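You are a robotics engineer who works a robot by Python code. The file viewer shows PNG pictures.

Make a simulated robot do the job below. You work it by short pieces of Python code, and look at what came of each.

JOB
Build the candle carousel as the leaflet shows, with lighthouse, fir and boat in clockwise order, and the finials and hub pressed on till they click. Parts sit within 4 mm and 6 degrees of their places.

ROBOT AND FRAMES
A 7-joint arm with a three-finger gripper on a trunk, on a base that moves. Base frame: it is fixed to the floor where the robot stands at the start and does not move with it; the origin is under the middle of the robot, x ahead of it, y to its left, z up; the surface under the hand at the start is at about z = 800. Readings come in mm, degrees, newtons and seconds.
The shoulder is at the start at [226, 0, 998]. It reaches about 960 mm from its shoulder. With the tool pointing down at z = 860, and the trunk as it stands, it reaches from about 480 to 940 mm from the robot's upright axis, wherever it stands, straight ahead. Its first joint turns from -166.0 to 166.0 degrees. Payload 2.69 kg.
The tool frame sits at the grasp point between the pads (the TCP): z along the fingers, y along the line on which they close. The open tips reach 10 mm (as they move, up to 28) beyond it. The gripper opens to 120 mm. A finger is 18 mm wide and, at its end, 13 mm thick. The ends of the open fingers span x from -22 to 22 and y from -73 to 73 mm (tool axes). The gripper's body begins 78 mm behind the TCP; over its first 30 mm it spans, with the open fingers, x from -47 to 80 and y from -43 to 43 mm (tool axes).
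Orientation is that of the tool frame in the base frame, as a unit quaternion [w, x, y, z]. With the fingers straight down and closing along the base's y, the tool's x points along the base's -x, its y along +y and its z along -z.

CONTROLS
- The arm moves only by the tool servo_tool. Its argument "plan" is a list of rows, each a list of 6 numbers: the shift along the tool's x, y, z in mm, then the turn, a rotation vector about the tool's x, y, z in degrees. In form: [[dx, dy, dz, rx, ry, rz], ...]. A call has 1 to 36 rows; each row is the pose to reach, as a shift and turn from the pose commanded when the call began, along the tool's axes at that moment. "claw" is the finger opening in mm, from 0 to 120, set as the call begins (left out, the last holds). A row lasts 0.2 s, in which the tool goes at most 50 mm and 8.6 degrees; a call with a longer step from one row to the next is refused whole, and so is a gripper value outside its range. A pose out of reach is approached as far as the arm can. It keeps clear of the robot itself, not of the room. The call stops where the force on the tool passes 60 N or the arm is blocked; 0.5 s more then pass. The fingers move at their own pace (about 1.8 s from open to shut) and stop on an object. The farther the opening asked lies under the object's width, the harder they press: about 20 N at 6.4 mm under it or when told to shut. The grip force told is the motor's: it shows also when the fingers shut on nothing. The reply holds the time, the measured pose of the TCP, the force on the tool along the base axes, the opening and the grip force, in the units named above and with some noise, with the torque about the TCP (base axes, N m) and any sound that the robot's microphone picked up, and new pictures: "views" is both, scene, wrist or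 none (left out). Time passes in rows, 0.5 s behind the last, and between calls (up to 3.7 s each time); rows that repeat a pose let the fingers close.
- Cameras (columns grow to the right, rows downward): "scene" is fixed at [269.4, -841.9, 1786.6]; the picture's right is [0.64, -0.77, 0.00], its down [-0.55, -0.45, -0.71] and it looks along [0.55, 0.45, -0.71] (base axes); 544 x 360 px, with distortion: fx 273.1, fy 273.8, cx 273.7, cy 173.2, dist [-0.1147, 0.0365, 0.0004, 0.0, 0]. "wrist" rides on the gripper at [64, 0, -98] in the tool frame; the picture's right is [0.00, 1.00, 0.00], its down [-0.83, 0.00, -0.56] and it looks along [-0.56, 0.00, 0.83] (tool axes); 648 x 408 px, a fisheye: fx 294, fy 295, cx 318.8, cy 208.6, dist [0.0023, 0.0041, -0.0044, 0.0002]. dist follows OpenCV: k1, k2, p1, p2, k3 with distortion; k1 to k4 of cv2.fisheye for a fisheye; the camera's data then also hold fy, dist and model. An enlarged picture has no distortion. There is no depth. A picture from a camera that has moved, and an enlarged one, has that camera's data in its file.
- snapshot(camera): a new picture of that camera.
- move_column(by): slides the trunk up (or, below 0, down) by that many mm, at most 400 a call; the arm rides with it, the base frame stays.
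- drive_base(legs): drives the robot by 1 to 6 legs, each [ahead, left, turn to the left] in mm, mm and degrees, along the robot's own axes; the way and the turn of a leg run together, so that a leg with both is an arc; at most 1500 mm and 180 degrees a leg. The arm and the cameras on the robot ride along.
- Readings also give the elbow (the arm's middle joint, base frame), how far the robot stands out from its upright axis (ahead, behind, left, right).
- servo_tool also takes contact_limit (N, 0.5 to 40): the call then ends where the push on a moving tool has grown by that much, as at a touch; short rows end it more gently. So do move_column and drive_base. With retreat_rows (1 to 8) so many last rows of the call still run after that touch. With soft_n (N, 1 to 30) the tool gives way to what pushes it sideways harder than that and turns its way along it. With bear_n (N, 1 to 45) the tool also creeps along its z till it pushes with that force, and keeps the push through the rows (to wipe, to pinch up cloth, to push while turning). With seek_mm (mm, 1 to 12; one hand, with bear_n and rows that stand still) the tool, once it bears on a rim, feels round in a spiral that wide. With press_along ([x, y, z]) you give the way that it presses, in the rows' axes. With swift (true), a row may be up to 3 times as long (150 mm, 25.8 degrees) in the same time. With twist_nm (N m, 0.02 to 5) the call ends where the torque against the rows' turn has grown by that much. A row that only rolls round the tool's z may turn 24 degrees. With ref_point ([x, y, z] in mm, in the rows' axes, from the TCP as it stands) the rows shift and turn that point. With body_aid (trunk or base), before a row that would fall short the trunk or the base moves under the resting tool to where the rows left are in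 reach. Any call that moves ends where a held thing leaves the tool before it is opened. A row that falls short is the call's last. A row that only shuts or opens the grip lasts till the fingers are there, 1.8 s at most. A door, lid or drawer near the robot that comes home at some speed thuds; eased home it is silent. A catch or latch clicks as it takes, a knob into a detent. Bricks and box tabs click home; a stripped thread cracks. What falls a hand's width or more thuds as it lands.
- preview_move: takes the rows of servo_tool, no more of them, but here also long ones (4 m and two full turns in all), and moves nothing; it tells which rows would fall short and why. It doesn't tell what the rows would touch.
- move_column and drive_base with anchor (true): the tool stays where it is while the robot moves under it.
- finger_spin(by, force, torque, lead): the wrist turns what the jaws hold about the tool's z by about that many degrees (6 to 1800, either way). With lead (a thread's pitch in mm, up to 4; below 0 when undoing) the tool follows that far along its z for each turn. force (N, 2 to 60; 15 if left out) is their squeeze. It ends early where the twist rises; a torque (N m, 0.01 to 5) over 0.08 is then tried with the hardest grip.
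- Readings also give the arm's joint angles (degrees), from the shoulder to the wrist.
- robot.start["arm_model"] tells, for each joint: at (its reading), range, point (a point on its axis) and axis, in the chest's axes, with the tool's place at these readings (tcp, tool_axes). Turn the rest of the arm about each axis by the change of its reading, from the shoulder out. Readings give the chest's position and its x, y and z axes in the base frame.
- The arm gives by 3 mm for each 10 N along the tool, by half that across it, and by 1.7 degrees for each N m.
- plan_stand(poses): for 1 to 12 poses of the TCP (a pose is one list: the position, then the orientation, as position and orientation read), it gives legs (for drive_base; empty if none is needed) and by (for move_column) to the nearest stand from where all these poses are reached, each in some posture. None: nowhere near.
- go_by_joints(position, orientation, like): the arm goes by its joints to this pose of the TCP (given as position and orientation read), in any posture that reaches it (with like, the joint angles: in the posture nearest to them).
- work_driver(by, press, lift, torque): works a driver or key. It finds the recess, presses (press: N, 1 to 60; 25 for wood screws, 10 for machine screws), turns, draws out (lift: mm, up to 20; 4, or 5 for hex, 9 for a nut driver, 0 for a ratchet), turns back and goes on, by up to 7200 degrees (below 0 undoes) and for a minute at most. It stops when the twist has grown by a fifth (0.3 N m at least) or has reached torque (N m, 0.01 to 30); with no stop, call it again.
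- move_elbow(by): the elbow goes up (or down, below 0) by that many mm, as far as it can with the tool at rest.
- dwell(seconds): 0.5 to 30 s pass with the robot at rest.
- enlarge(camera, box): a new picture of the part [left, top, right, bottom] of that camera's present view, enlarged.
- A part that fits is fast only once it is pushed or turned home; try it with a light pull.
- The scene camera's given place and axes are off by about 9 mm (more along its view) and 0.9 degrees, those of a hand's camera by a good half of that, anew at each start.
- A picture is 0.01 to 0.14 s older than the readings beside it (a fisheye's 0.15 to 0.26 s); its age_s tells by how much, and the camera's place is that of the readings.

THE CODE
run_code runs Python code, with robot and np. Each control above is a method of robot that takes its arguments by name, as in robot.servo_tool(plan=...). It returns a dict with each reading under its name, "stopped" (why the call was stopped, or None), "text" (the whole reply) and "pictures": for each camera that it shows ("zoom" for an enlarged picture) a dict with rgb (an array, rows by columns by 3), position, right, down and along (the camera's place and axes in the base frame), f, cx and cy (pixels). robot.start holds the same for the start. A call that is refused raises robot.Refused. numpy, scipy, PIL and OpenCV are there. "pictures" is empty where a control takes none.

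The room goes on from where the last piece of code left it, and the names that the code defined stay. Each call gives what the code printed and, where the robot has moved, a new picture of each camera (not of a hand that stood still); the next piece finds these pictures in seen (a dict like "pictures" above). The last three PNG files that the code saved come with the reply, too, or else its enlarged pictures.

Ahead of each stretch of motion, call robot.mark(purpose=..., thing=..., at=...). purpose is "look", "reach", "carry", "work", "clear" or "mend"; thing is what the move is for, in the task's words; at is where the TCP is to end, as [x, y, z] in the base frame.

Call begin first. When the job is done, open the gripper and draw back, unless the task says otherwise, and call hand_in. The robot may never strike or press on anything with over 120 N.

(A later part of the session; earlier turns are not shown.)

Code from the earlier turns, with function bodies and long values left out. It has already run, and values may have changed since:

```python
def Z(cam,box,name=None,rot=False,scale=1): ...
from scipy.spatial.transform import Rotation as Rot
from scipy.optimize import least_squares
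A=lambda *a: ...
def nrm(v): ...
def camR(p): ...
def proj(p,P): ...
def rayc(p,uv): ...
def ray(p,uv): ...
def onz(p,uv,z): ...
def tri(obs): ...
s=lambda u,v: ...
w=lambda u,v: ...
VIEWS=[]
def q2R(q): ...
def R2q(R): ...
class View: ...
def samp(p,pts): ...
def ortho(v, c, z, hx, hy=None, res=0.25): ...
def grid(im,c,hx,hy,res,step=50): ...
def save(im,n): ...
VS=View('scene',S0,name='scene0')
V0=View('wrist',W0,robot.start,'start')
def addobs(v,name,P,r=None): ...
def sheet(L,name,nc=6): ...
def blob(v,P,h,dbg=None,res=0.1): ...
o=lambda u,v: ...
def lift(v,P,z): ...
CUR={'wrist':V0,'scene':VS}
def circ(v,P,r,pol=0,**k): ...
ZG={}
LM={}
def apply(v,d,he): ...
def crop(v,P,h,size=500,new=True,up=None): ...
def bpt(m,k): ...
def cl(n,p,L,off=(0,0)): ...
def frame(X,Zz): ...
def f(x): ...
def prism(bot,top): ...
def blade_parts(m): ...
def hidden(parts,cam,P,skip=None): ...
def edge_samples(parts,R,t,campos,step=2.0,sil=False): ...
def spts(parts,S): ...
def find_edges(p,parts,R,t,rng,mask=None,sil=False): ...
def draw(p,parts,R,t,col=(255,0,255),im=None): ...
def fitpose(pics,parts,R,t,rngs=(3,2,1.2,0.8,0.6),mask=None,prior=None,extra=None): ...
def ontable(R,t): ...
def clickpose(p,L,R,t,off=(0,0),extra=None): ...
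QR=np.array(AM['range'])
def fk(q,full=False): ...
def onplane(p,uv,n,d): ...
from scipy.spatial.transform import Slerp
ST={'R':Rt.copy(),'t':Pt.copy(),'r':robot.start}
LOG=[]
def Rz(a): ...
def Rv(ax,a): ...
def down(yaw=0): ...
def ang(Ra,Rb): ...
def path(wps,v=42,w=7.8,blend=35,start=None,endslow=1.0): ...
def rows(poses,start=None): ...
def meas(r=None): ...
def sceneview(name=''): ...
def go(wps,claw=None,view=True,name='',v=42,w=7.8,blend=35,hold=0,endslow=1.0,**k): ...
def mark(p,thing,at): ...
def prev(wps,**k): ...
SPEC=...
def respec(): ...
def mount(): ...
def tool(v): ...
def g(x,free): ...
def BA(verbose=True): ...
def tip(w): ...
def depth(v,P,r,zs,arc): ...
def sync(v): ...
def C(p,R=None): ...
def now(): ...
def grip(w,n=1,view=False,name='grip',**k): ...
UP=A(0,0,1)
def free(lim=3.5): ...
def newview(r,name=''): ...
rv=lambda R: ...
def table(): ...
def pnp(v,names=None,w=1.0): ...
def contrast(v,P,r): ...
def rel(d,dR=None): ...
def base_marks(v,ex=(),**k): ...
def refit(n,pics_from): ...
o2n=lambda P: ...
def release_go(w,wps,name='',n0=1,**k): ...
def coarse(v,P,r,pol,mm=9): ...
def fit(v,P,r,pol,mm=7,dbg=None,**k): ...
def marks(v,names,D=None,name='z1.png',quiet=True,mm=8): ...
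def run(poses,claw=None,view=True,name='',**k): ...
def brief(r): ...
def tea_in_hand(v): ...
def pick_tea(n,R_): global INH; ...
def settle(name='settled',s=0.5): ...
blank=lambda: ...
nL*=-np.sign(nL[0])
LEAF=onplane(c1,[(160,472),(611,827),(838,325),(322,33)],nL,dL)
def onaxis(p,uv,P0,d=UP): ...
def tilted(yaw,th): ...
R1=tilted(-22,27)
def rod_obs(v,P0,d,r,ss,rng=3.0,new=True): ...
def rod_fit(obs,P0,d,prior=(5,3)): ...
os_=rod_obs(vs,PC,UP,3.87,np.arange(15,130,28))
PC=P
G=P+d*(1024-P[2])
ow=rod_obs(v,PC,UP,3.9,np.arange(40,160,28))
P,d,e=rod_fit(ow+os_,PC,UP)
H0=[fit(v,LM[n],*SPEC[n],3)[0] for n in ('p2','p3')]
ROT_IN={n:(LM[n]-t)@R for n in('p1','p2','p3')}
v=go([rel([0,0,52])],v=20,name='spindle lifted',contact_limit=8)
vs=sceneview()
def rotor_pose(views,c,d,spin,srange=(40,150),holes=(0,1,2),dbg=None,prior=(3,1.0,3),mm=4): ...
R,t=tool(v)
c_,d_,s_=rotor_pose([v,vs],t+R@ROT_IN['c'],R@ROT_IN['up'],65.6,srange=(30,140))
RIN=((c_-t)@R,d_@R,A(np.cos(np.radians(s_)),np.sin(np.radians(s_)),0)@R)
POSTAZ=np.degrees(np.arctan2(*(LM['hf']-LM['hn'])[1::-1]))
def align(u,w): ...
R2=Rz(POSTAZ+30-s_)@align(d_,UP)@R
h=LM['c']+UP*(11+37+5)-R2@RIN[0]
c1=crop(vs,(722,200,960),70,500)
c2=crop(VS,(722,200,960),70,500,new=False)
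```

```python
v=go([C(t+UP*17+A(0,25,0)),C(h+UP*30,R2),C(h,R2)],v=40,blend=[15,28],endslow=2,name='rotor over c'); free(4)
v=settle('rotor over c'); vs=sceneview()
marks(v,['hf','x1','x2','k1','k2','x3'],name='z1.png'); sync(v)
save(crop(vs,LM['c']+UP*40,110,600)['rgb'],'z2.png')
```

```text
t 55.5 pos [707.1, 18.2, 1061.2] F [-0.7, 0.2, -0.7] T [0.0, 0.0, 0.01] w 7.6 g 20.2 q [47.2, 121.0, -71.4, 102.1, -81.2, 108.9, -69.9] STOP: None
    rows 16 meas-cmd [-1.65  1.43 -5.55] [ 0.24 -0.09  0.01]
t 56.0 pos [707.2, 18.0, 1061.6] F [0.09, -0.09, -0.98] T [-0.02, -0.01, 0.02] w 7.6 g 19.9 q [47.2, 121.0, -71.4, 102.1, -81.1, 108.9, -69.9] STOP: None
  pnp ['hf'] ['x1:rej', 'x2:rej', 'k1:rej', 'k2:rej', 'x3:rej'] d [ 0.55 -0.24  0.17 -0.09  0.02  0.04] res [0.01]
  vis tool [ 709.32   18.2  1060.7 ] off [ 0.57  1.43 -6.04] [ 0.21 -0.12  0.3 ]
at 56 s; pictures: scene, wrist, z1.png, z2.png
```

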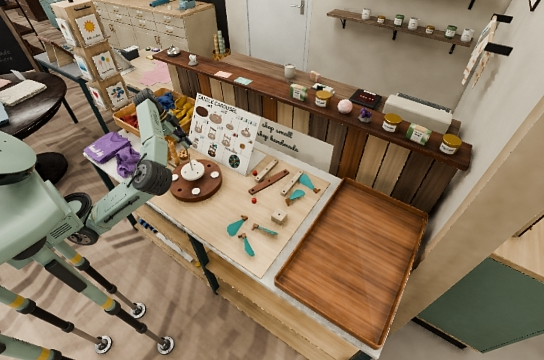

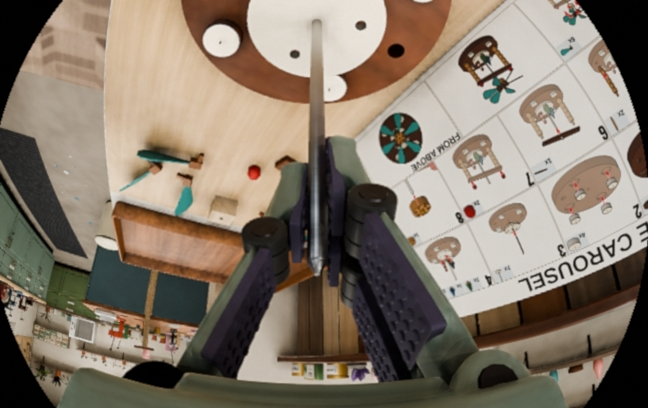

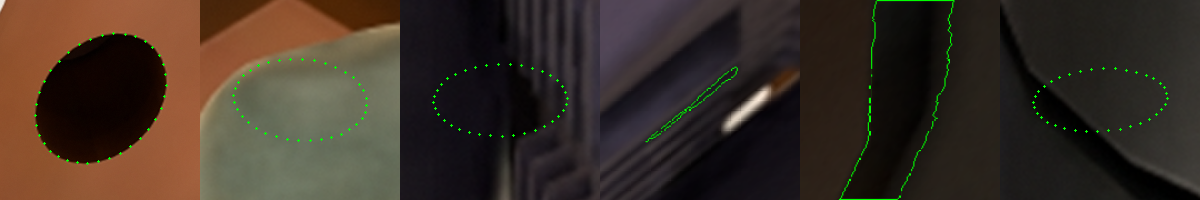

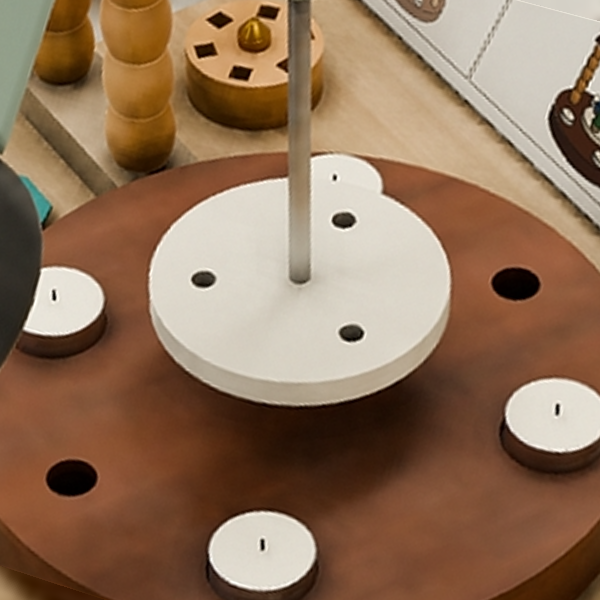

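```python
D=[]
marks(vs,['hn','hf'],D=D,name=None,quiet=False)
for n in ('nr','fr','nl','fl'):
    m='t'+n; LM[m]=LM[n]+UP*10.4; SPEC[m]=(18.85,-1); ZG[m]='tea2'
for m in ('tnr','tfr','tnl'):
    P,rr,res=fit(vs,LM[m],18.85,-1,3,dbg=D); print(m,P-LM[m],rr,res); LM[m]=P; addobs(vs,m,P,rr)
# the far left one, as seen while the last tealight was set
u=VIEWS[22]; print(u.name); P,rr,res=fit(u,LM['tfl'],18.85,-1,3,dbg=D); print(P-LM['tfl'],rr,res); LM['tfl']=P
marks(v,['hf','tnr'],D=D,name='z1.png',quiet=False); 
print('rim scene',circ(vs,LM['c'],130,0,rng=3,arc=(-100,20))); v.zoom([170,0,320,110]); v.zoom([320,0,470,110]); v.zoom([170,0,470,110])
print('rim wrist',circ(v,LM['c'],130,0,rng=2,arc=(-150,40)))
sync(v); R,t=tool(v)
c_,d_,s_=rotor_pose([v,vs],t+R@RIN[0],R@RIN[1],POSTAZ+30,srange=(30,140))
print('pin end offset',c_-d_*45-LM['c'],'in tool',(c_-t)@R)
```

```text
hn [-0.03  0.09] 9.25 0.03 
  hf [-0.07 -0.13] 9.24 0.04 
  marks ['hn', 'hf'] []
tnr [-0.19 -0.67  0.  ] 19.00121555607583 0.07918596508559253
tfr [ 0.82 -0.27  0.  ] 18.984334278298274 0.09666490570744679
tnl [ 0.54  0.95 -0.  ] 19.052414108504756 0.03749660522082333
t3 down
[-0.03  0.19  0.  ] 19.09914521634715 0.09566034779635002
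  hf [-0.  0.] 9.35 0.01 
  tnr [-0.28 -0.83] 18.98 0.03 
  pnp ['hf', 'tnr'] [] d [ 0.79 -0.38 -0.6  -0.08 -0.03  0.16] res [0.02 0.15]
rim scene (array([709.6 ,  18.76, 842.73]), np.float64(129.68969771415757), 0.041969591316018295)
rim wrist (array([709.38,  19.57, 842.73]), np.float64(129.5559487579548), 0.0333307361761484)
  vis tool [ 709.49   18.01 1059.92] off [ 0.73  1.24 -6.83] [ 0.26 -0.18  0.2 ]
  rotor [709.5   19.42 893.81] tilt [-0.19 -0.32] spin 34.9 holes [('w', 0), ('w', 2), ('s', 0), ('s', 1), ('s', 2)] res [0.13, 0.11, 0.02, 0.03, 0.11, 0.06, 0.05, 0.03, 0.06, 0.13, 0.02, 0.04, 0.07, 0.1, 0.13, 0.01, 0.01, 0.02, 0.02, 0.01, 0.02, 0.64, 0.04, 0.04, 2.32]
pin end offset [0.15 0.61 6.08] in tool [ 75.92  -2.35 147.73]
at 56 s; pictures: z1.png
```

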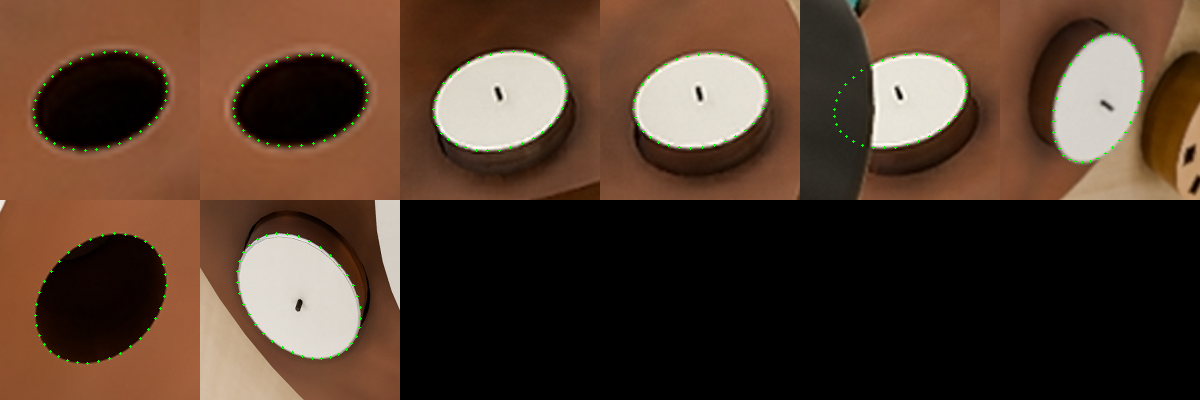

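```python
v=go([rel([-0.1,-0.4,-4]),rel([-0.1,-0.4,-41])],contact_limit=4,v=10,blend=2,name='rotor down')
v=settle('rotor down'); vs=sceneview()
marks(v,['hf','tnr','tfr'],name=None); sync(v); R,t=tool(v)
c_,d_,s_=rotor_pose([v,vs],t+R@A(75.9,-2.35,147.7),R@RIN[1],POSTAZ+30,srange=(30,130)); print(c_-LM['c'])
save(crop(vs,LM['c']+UP*20,90,600)['rgb'],'z1.png')
```

```text
t 58.3 pos [708.8, 17.1, 1030.5] F [0.6, 0.2, 0.7] T [0.05, -0.11, -0.01] w 7.6 g 20.3 q [47.7, 119.2, -73.7, 105.8, -83.0, 106.7, -67.5] STOP: stopped in row 6: the force on the tool changed by as much as was asked; the commanded pose now lies on the row's line, as far along as the tool got
    rows 6 meas-cmd [0.15 0.73 4.75] [-0.14 -0.31  0.05]
t 58.8 pos [708.8, 17.1, 1030.5] F [0.83, 0.25, 0.35] T [0.06, -0.13, -0.02] w 7.6 g 19.7 q [47.7, 119.2, -73.7, 105.8, -83.0, 106.7, -67.5] STOP: None
  pnp ['hf', 'tnr', 'tfr'] [] d [ 1.51 -0.28 -1.43 -0.02  0.03  0.24] res [0.06 0.16 0.24]
  vis tool [ 709.79   16.8  1028.56] off [ 1.14  0.43 -7.13] [-0.15 -0.35  0.21]
  rotor [709.39  18.99 862.28] tilt [-0.12 -0.44] spin 33.8 holes [('w', 0), ('w', 2), ('s', 0), ('s', 1), ('s', 2)] res [0.01, 0.19, 0.05, 0.09, 0.04, 0.0, 0.21, 0.03, 0.08, 0.02, 0.03, 0.01, 0.11, 0.1, 0.03, 0.25, 0.03, 0.22, 0.12, 0.03, 0.08, 0.05, 0.01]
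[-0.11 -0.08 19.55]
at 59 s; pictures: scene, wrist, z1.png
```

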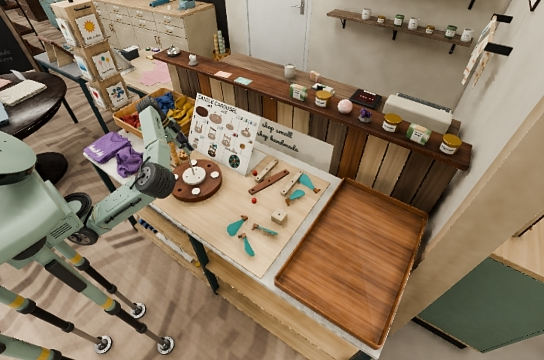

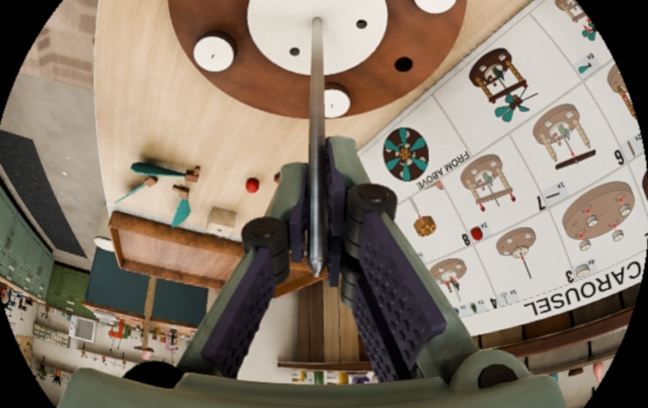

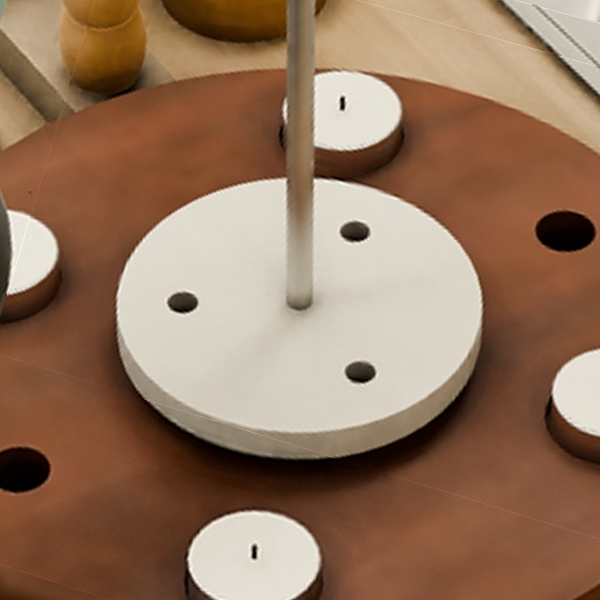

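```python
mark('clear','spindle with plate',t-R[:,2]*70)
grip(40)
v=settle('rotor free'); vs=sceneview()
marks(v,['hf','tnr','tfr'],name=None); sync(v)
c_,d_,s_=rotor_pose([v,vs],c_,UP,s_,srange=(30,130)); print(c_-LM['c'])
a=crop(vs,(800,-433,830),40,500); b=crop(v,(800,-433,830),40,500); sheet([a['rgb'],b['rgb']],'z1.png',2)
```

```text
t 59.7 pos [708.9, 17.0, 1030.6] F [0.12, 0.13, -0.09] T [-0.03, -0.02, -0.04] w 39.8 g 0.0 q [47.8, 119.0, -73.6, 105.6, -82.7, 106.7, -67.7] STOP: None
    rows 1 meas-cmd [ 0.25  0.63 -5.09] [ 0.19  0.06 -0.02]
t 60.2 pos [708.9, 17.0, 1030.6] F [-0.15, -0.32, 0.01] T [0.0, 0.04, 0.01] w 39.8 g 0.1 q [47.8, 119.0, -73.6, 105.6, -82.7, 106.7, -67.7] STOP: None
  pnp ['hf', 'tnr', 'tfr'] [] d [ 1.27 -0.32 -1.7  -0.   -0.01  0.2 ] res [0.05 0.1  0.24]
  vis tool [ 709.61   16.9  1028.47] off [ 0.96  0.53 -7.22] [ 0.18 -0.11  0.22]
  rotor [709.41  19.35 862.26] tilt [-0.04 -0.1 ] spin 33.93 holes [('w', 0), ('w', 2), ('s', 0), ('s', 1), ('s', 2)] res [0.03, 0.16, 0.03, 0.09, 0.06, 0.01, 0.15, 0.01, 0.07, 0.07, 0.03, 0.0, 0.1, 0.11, 0.05, 0.03, 0.02, 0.0, 0.04, 0.04, 0.07, 0.07, 0.02]
[-0.09  0.29 19.53]
at 60 s; pictures: scene, wrist, z1.png
```

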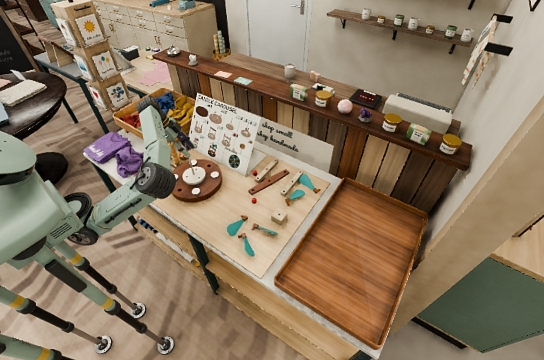

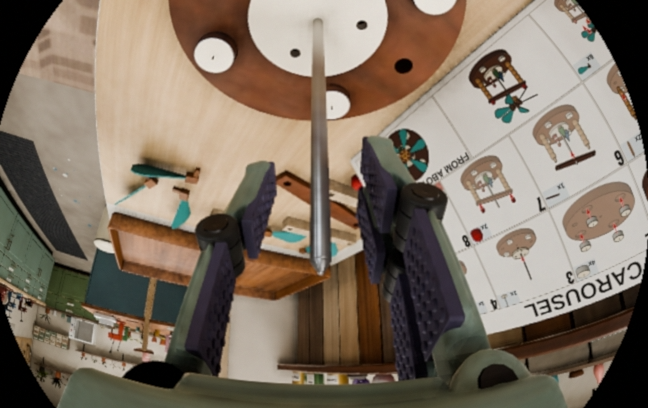

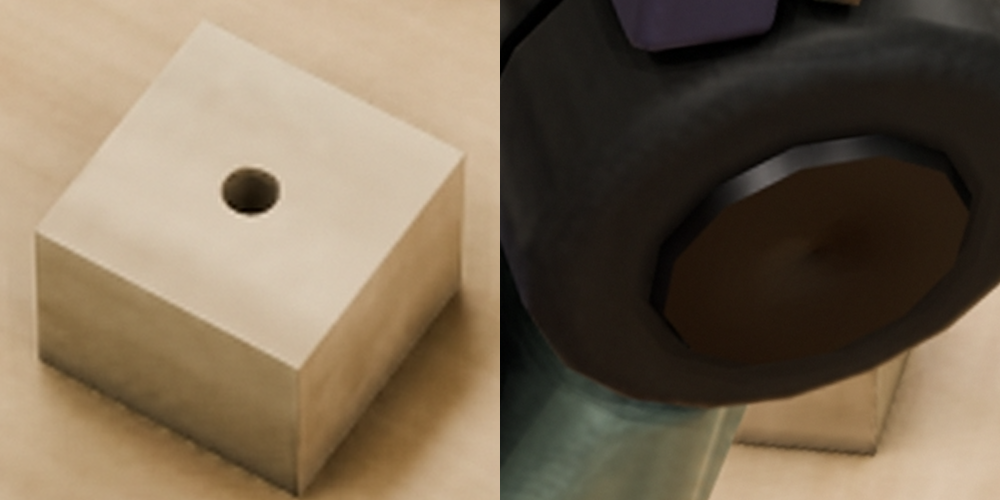

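```python
eu=nrm(LEAF[1]-LEAF[0]); ev=nrm(np.cross(nL,eu)); ev*=np.sign(ev[2])
def leaf(v,u0,u1,v0,v1,res,new=True):
    U,W=np.meshgrid(np.arange(u0,u1,res),np.arange(v1,v0,-res)); pts=LEAF[0]+U[...,None]*eu+W[...,None]*ev
    if new and CUR[v.cam] is v:
        uv=proj(v.pic(),pts[[0,0,-1,-1],[0,-1,0,-1]]); v.zoom([*(uv.min(0)-4),*(uv.max(0)+4)])
    p=v.best(pts[[0,0,-1,-1],[0,-1,0,-1]]) or v.pic(); return samp(p,pts).astype(np.uint8)
a=leaf(v,130,280,0,95,0.125); save(a,'z1.png')
a=leaf(v,205,310,90,180,0.11); save(a,'z2.png')
a=leaf(v,290,400,0,95,0.11); save(a,'z3.png')
```

```text
at 60 s; pictures: z1.png, z2.png, z3.png
```

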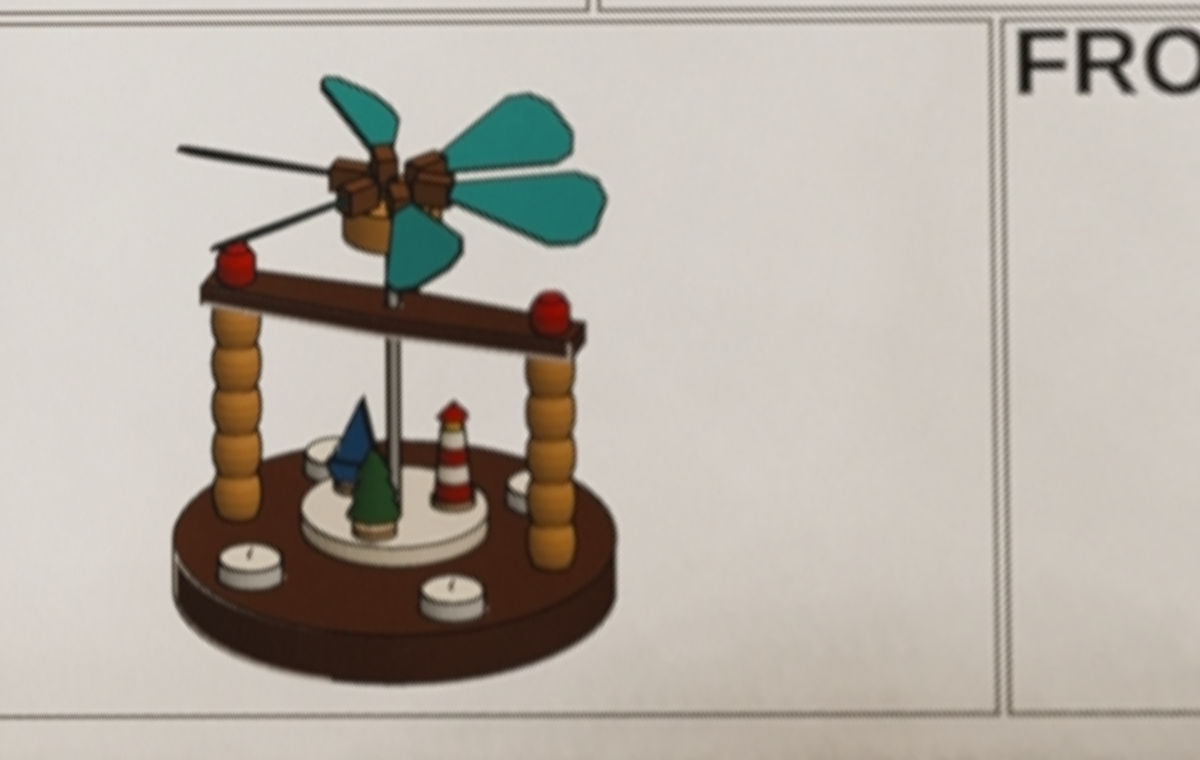

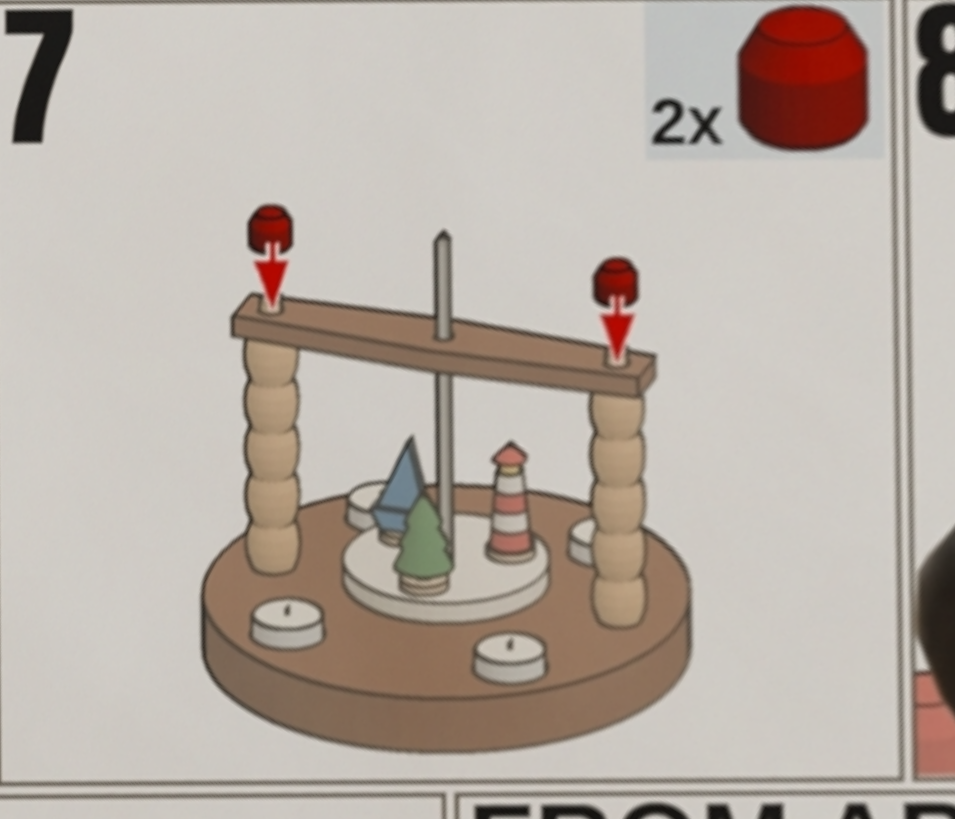

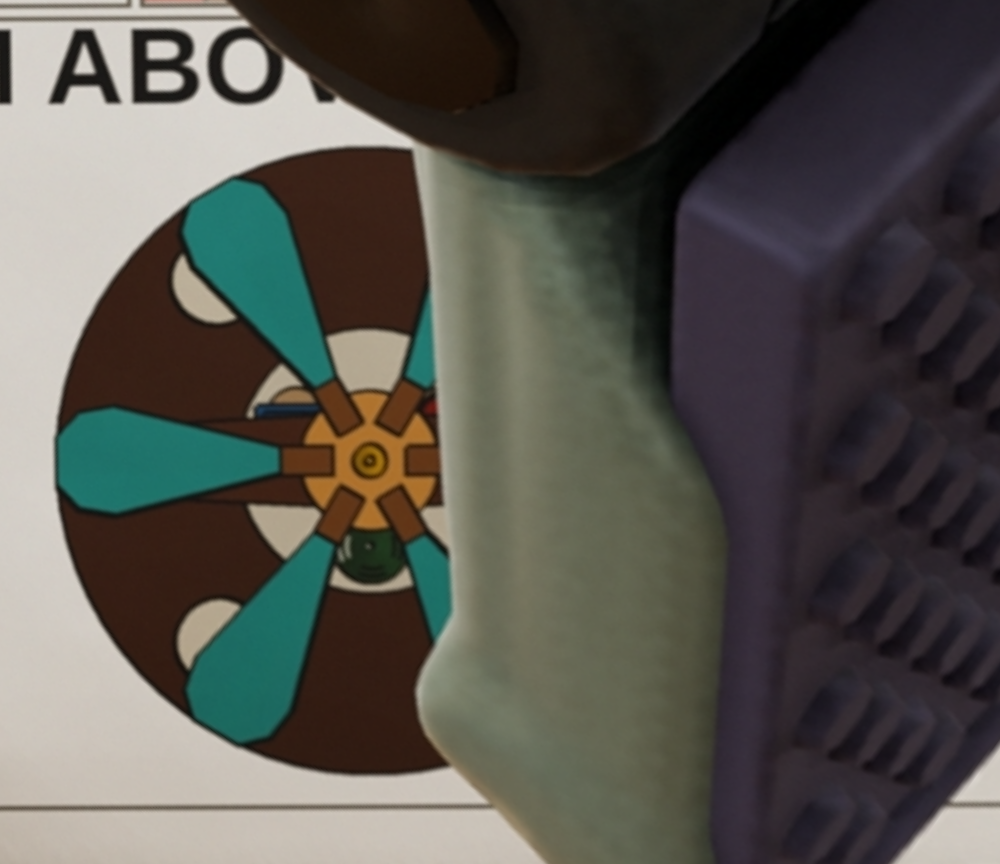

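```python
ROT=(c_,d_,s_)
for u in VIEWS:
    if u.cam=='scene': print(u.id,len(u.z),end='; ')
FC=A(530,182,850)
a=crop(VIEWS[24],FC,85,700,new=False); b=crop(VIEWS[4],FC,85,700,new=False); c=crop(V0,FC,85,700,new=False); d=crop(vs,FC,85,700)
sheet([a['rgb'],b['rgb'],c['rgb'],d['rgb']],'z1.png',2); FG=(a,b,c,d)
```

```text
0 31; 4 6; 14 4; 23 2; 25 6; 29 3; 32 2; 35 2; 37 2;
at 60 s; pictures: z1.png
```

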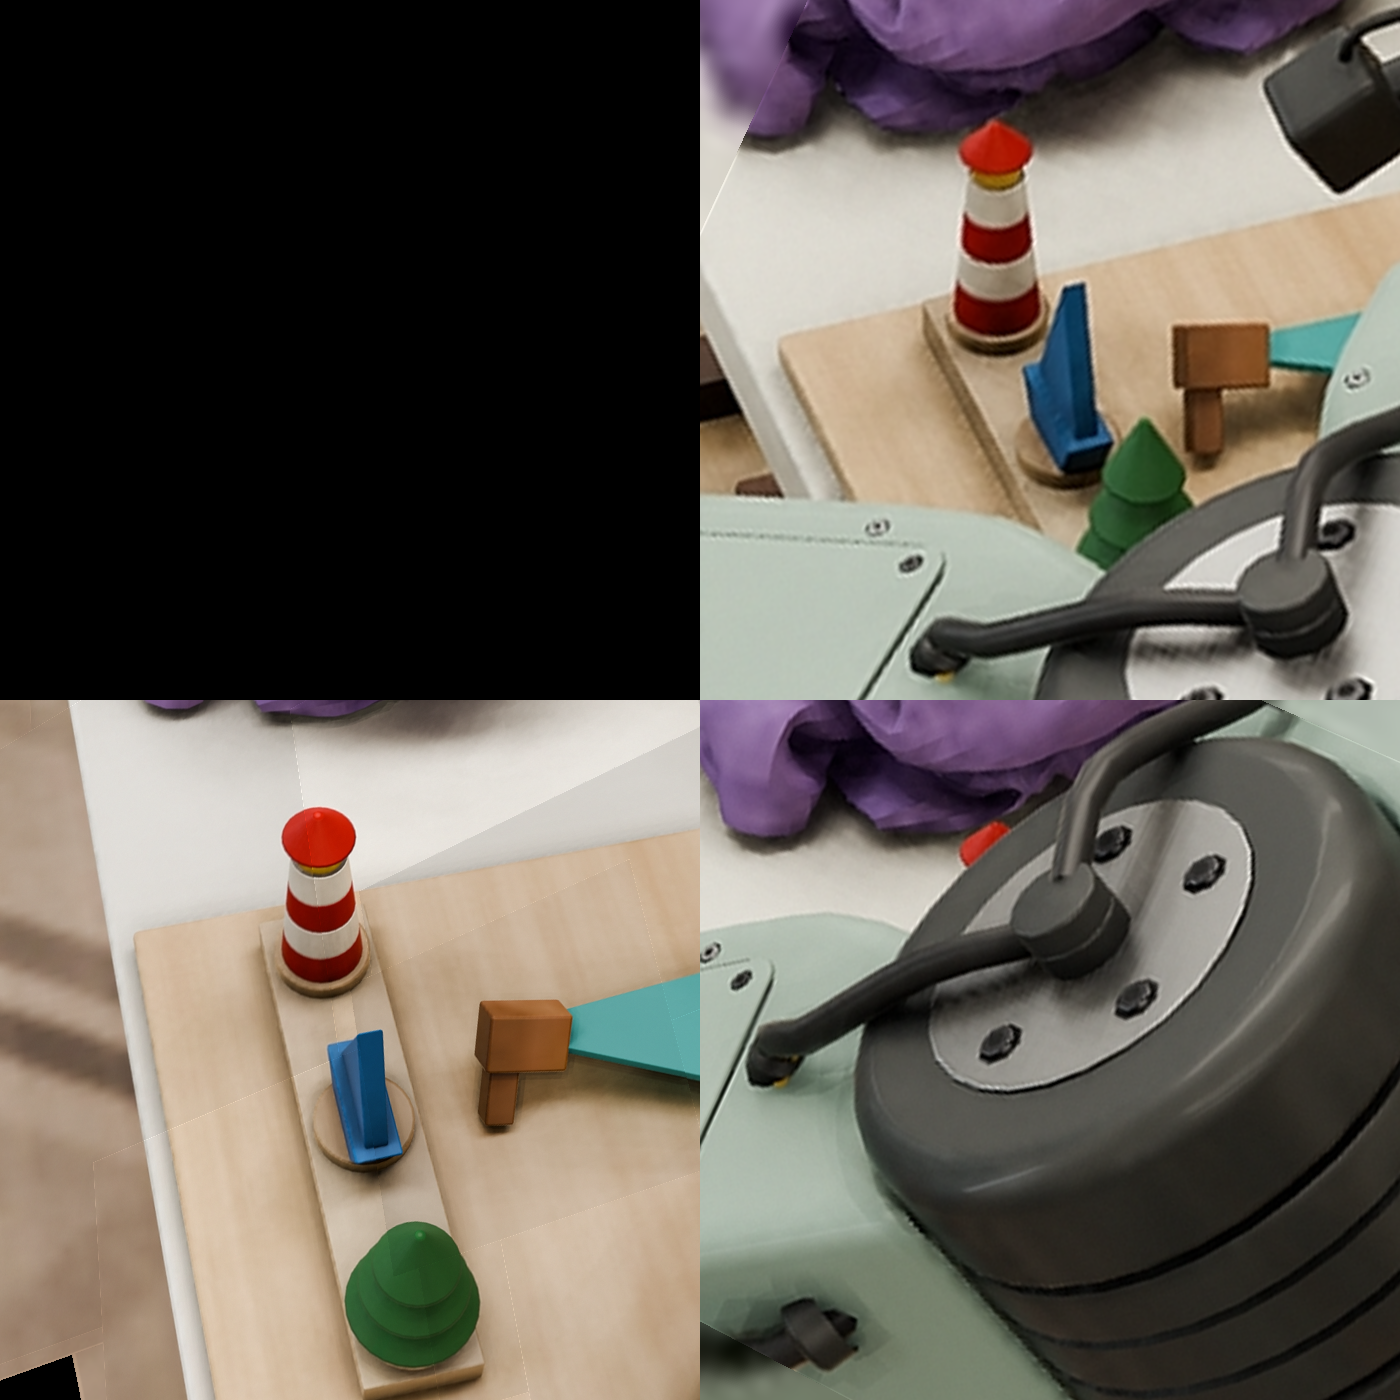

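```python
a,b,c,d=FG
for n,p1,p2 in (('L tip',(295,121),(318,114)),('B tip l',(364,286),(358,334)),('B tip r',(385,284),(383,331)),('F tip',(444,419),(420,537)),('hull near r',(413,441),(402,455)),('hull near l',(364,447),(355,463)),('hull far l',(323,368),(329,346)),('sail near bot l',(376,436),(365,447)),('holder far l',(222,301),(260,224))):
    print(n,*tri([(b,p1),(c,p2)]))
e=crop(VIEWS[2],FC,95,700,new=False); f_=crop(VIEWS[6],FC,110,700,new=False); sheet([e['rgb'],f_['rgb']],'z1.png',2)
```

```text
L tip [527.6  224.93 888.02] [0.24, 0.24]
B tip l [530.38 169.64 880.71] [0.01, 0.01]
B tip r [535.94 170.47 879.41] [0.17, 0.17]
F tip [537.26 121.58 878.66] [0.17, 0.17]
hull near r [539.64 157.4  839.46] [0.16, 0.16]
hull near l [527.55 156.04 841.38] [0.63, 0.63]
hull far l [525.55 189.91 838.08] [0.21, 0.21]
sail near bot l [531.   159.97 840.79] [0.09, 0.09]
holder far l [511.75 238.83 821.47] [0.34, 0.34]
at 60 s; pictures: z1.png
```

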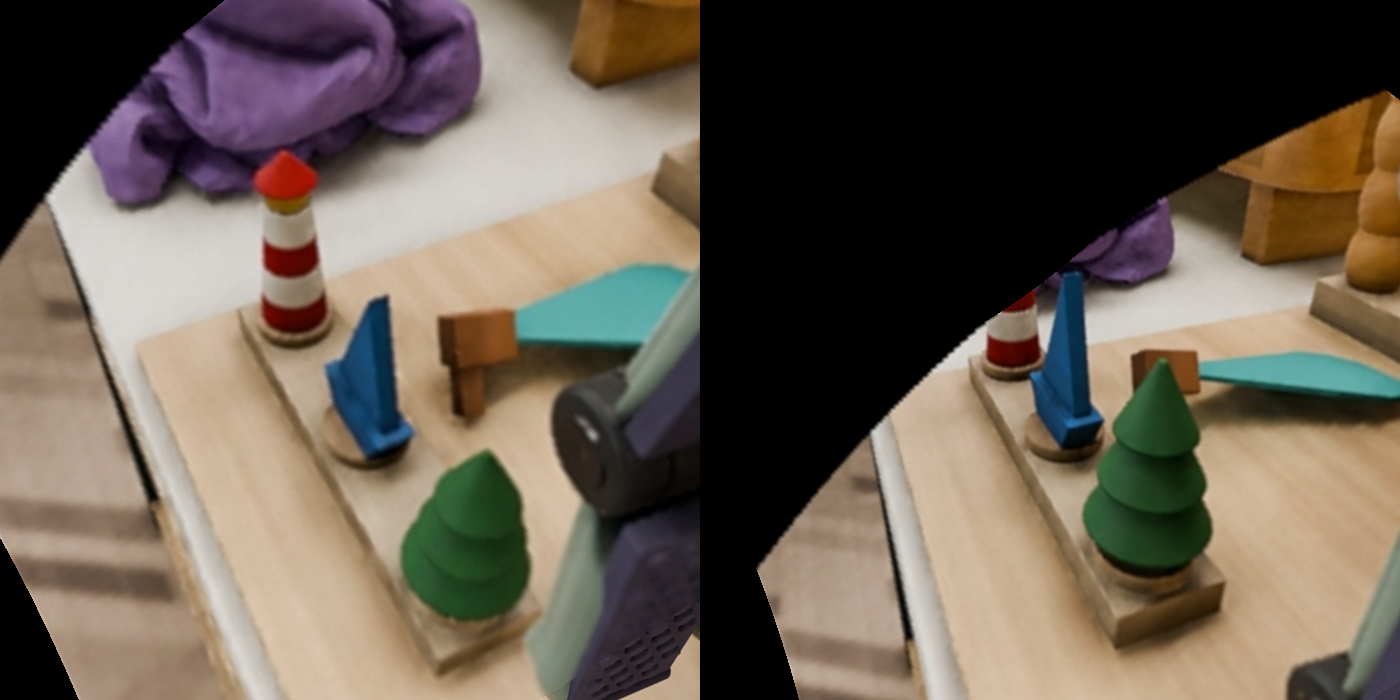

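```python
FIG={'L':A(527.6,224.9,822.5),'B':A(532.4,173.2,822.5),'F':A(537.3,121.6,822.5)}
def rimfit(P0,r,z,views,dbg):
    # circle about a vertical axis: near-side arcs in several views
    obs=[]
    for u in views:
        az=np.degrees(np.arctan2(*(u.t-P0)[1::-1])); Q,rr,res=circ(u,A(P0[0],P0[1],z),r,0,arc=(az-95,az+95),rng=1.8,dbg=dbg); obs.append((u,Q,rr))
    M=np.zeros((3,3)); b=np.zeros(3)
    X=[onaxis(u.pic(),proj(u.pic(),Q)[0],P0) for u,Q,rr in obs]
    print(r,z,'->',[(round(float(x[0][2]),1),round(float(x[1]),1),round(float(rr*np.linalg.norm(x[0]-u.t)/np.linalg.norm(Q-u.t)),2)) for x,(u,Q,rr) in zip(X,obs)])
D=[]
for r,z in ((12.3,826),(9.2,876),(10.2,837.5),(9,849),(8,860)): rimfit(FIG['L'],r,z,[V0,VIEWS[4]],D)
for r,z in ((16.3,832),(13.3,845),(10.2,858)): rimfit(FIG['F'],r,z,[V0,VIEWS[2],VIEWS[6]],D)
rimfit(FIG['B'],12.3,826,[V0,VIEWS[4]],D)
sheet(D,'z1.png')
```

```text
12.3 826 -> [(823.4, 0.2, 10.46), (824.4, 0.4, 9.54)]
9.2 876 -> [(872.1, 0.1, 6.98), (871.6, 0.2, 6.71)]
10.2 837.5 -> [(838.7, 0.0, 9.81), (839.1, 0.2, 10.28)]
9 849 -> [(850.0, 0.1, 8.75), (849.9, 0.2, 8.77)]
8 860 -> [(861.1, 0.0, 8.12), (861.1, 0.3, 8.49)]
16.3 832 -> [(836.7, 0.0, 15.7), (833.5, 0.6, 15.67), (829.6, 0.2, 14.84)]
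13.3 845 -> [(851.5, 0.3, 12.94), (848.5, 1.3, 13.32), (846.8, 0.2, 12.69)]
10.2 858 -> [(862.7, 0.1, 9.44), (860.6, 0.4, 9.77), (859.5, 0.2, 9.78)]
12.3 826 -> [(830.5, 0.4, 12.92), (827.0, 1.3, 11.97)]
at 60 s; pictures: z1.png
```

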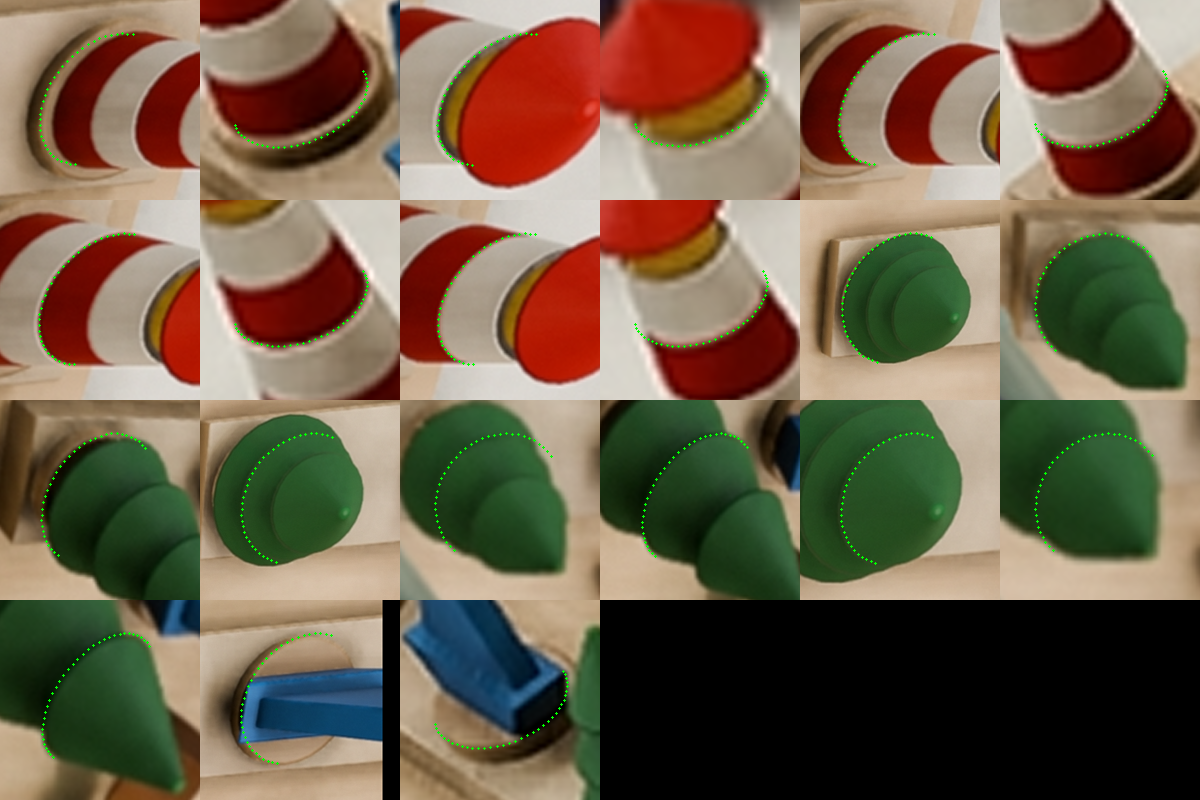

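```python
def arm_pts(r):
    R,t,P,Ax=fk(r['joint angles'],True); c=np.array(r['chest position']); return P+c,t+c
def swivel(S,E,W):
    a=nrm(W-S); u=nrm(UP-a*(a@UP)); e=E-S-a*(a@(E-S)); return np.degrees(np.arctan2(np.cross(u,e)@a,u@e))
for n,_,r in LOG:
    if n=='grip': continue
    P,t=arm_pts(r); print(n[:14].ljust(14),'W',P[5].round(),'E',P[3].round(),'sw',round(swivel(P[1],P[3],P[5]),1),np.array(r['joint angles']).round(),r['chest position'][2])
a=crop(vs,(620,20,1230),200,900); save(a['rgb'],'z1.png'); P,t=arm_pts(ST['r']); print(proj(a,P).round(), a['f'],np.linalg.norm(P-a['position'],axis=1))
```

```text
t1 hover       W [ 541.   44. 1148.] E [ 397. -288. 1133.] sw 77.9 [  65.  110.  -70.  133.  -62.   90. -109.] 997.1
               W [ 537.   46. 1085.] E [ 407. -290. 1115.] sw 76.2 [  64.  108.  -80.  137.  -71.   85. -105.] 997.6
t1 over nl     W [ 642.   90. 1109.] E [ 477. -232. 1114.] sw 77.3 [  49.  108.  -84.  116.  -71.   87. -112.] 996.6
t1 hover2      W [ 551.   23. 1097.] E [ 392. -301. 1110.] sw 78.3 [  67.  107.  -78.  135.  -70.   86. -110.] 998.2
               W [ 549.   23. 1076.] E [ 394. -303. 1100.] sw 78.4 [  67.  106.  -81.  136.  -73.   84. -110.] 998.2
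t1 over nl     W [ 641.   88. 1115.] E [ 481. -236. 1103.] sw 80.4 [  48.  106.  -82.  116.  -72.   90. -111.] 998.1
t1 down        W [ 641.   88. 1106.] E [ 482. -237. 1099.] sw 80.4 [  48.  106.  -82.  117.  -73.   89. -110.] 998.1
t2 hover       W [ 563. -305. 1105.] E [ 211. -360. 1042.] sw 92.0 [  98.   96.  -78.  111.  -80.   99. -165.] 998.4
               W [ 564. -301. 1077.] E [ 210. -361. 1029.] sw 91.9 [  98.   94.  -81.  112.  -83.   97. -164.] 998.4
t2 over nr     W [ 657.  -62. 1118.] E [ 392. -308. 1096.] sw 82.3 [  68.  105.  -81.  114.  -73.   92. -116.] 999.5
t2 down        W [ 654.  -63. 1106.] E [ 391. -310. 1090.] sw 82.3 [  68.  104.  -82.  115.  -74.   91. -116.] 999.5
t4 hover       W [ 755. -318. 1096.] E [ 396. -316. 1053.] sw 88.3 [  67.   98.  -86.   72.  -83.   96. -166.] 999.5
               W [ 756. -315. 1080.] E [ 396. -318. 1045.] sw 88.3 [  68.   97.  -87.   73.  -84.   95. -166.] 999.5
t4 over fl     W [ 767.  101. 1121.] E [ 534. -173. 1084.] sw 83.9 [  35.  103.  -86.   89.  -77.   94. -124.] 999.5
t4 down        W [ 768.   99. 1108.] E [ 534. -176. 1078.] sw 83.8 [  35.  102.  -86.   90.  -78.   94. -124.] 999.5
t3 hover       W [ 859. -151. 1099.] E [ 507. -222. 1056.] sw 87.2 [  44.   99.  -88.   61.  -84.   96. -165.] 999.5
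               W [ 861. -147. 1078.] E [ 509. -223. 1047.] sw 87.1 [  44.   97.  -89.   61.  -84.   94. -164.] 999.5
t3 over fr     W [ 782.  -47. 1118.] E [ 482. -246. 1076.] sw 85.5 [  50.  102.  -85.   87.  -79.   96. -136.] 999.5
t3 down        W [ 782.  -49. 1107.] E [ 482. -248. 1070.] sw 85.6 [  50.  101.  -86.   88.  -80.   95. -136.] 999.6
spindle hover  W [ 675. -385. 1286.] E [ 358. -312. 1129.] sw 96.0 [  73.  109.  -71.   61.  -88.   89. -166.] 999.6
spindle at     W [ 700. -393. 1234.] E [ 372. -316. 1103.] sw 95.5 [  71.  105.  -74.   61.  -90.   84. -166.] 999.5
spindle grip   W [ 701. -394. 1234.] E [ 374. -315. 1103.] sw 95.7 [  71.  105.  -74.   60.  -90.   84. -166.] 999.5
spindle lifted W [ 701. -393. 1287.] E [ 390. -296. 1132.] sw 96.0 [  67.  110.  -73.   51.  -89.   88. -170.] 999.5
rotor over c   W [ 643.  101. 1271.] E [ 457. -199. 1194.] sw 74.3 [ 47. 121. -71. 102. -81. 109. -70.] 999.2
rotor down     W [ 642.  102. 1239.] E [ 460. -206. 1183.] sw 73.9 [ 48. 119. -74. 106. -83. 107. -68.] 999.1
[[-412.  929.]
 [-371. 1103.]
 [-213. 1084.]
 [ 277.  949.]
 [ 386.  696.]
 [ 432.  341.]
 [ 489.  471.]] 2472.0717988507417 [1101.1  1166.97 1079.89  911.65  975.06 1165.64 1183.7 ]
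at 60 s; pictures: z1.png
```

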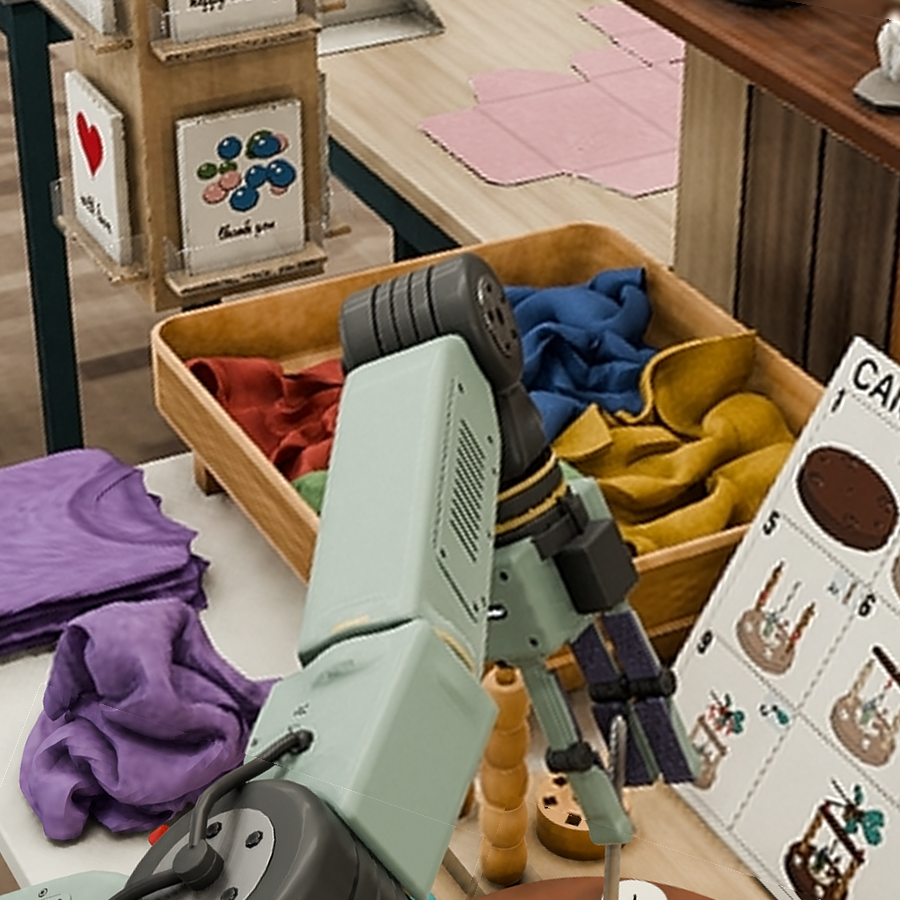

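```python
def ik_step(q,p,R,chest,it=6,lim=6):
    q=np.array(q,float); lo,hi=QR[:,0]+lim*A(0,0,0,0,0,0,1),QR[:,1]-lim*A(0,0,0,0,0,0,1)
    for _ in range(it):
        Rq,tq,P,Ax=fk(q,True); e=np.r_[(p-chest-tq)/1000,0.3*Rot.from_matrix(R@Rq.T).as_rotvec()]
        if np.linalg.norm(e)<2e-4: break
        J=np.r_[np.cross(Ax,(tq-P)/1000).T,0.3*Ax.T]; act=np.ones(7,bool); dq=np.zeros(7)
        for k in range(3):
            Ja=J[:,act]; dq[act]=np.degrees(Ja.T@np.linalg.solve(Ja@Ja.T+1e-4*np.eye(6),e-J[:,~act]@np.radians(dq[~act])))
            bad=act&((q+dq<lo)|(q+dq>hi))
            if not bad.any(): break
            dq[bad]=(np.clip(q+dq,lo,hi)-q)[bad]; act&=~bad
        q=q+dq*min(1,8/np.abs(dq).max())
    Rq,tq=fk(q); return q,np.linalg.norm(p-chest-tq)+2*ang(R,Rq)
def simulate(poses,q=None,chest=None,start=None):
    q=np.array(ST['r']['joint angles'] if q is None else q,float); chest=np.array(ST['r']['chest position'] if chest is None else chest,float); out=[]
    Rq,tq=fk(q); p0,R0=tq+chest,Rq
    for p,R in poses:
        pm=(p+p0)/2; Rm_=Slerp([0,1],Rot.from_matrix([R0,R]))(.5).as_matrix(); q,_=ik_step(q,pm,Rm_,chest,2); q,e=ik_step(q,p,R,chest); out.append((q.copy(),e)); p0,R0=p,R
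    return out
for (n0,_,r0),(n1,_,r1) in zip(LOG[:-1],LOG[1:]):
    Ra,ta=meas(r0); Rb,tb=meas(r1)
    if np.linalg.norm(ta-tb)<80: continue
    s=simulate(path([(tb,Rb)],start=(Ra,ta)),r0['joint angles'],r0['chest position']); print(n1[:12].ljust(12),(s[-1][0]-r1['joint angles']).round(),round(s[-1][1],1))
```

```text
t1 over nl   [-0.  0. -0. -0.  0. -0. -0.] 0.0
t1 hover2    [ 0. -0.  0.  0.  0.  0.  0.] 0.0
t1 over nl   [ 1.  2. -1.  0.  2. -2. -1.] 0.0
t2 hover     [ 0.  1. -0.  0.  1. -1. -0.] 0.1
t2 over nr   [-0. -2.  2.  0. -2.  2.  1.] 0.0
t4 hover     [ 0. -0.  0.  0. -0.  0.  0.] 0.2
t4 over fl   [-0. -1.  1. -0. -1.  1.  0.] 0.0
t3 hover     [ 0.  0. -1.  1.  1. -0.  0.] 0.1
t3 over fr   [ 0. -0.  0.  0. -0.  0.  0.] 0.1
spindle hove [ 0.  1. -1.  1.  1. -0.  0.] 0.1
rotor over c [ 1.  3. -2.  1.  3. -3. -0.] 0.1
at 60 s; pictures: none, as the robot has not moved
```

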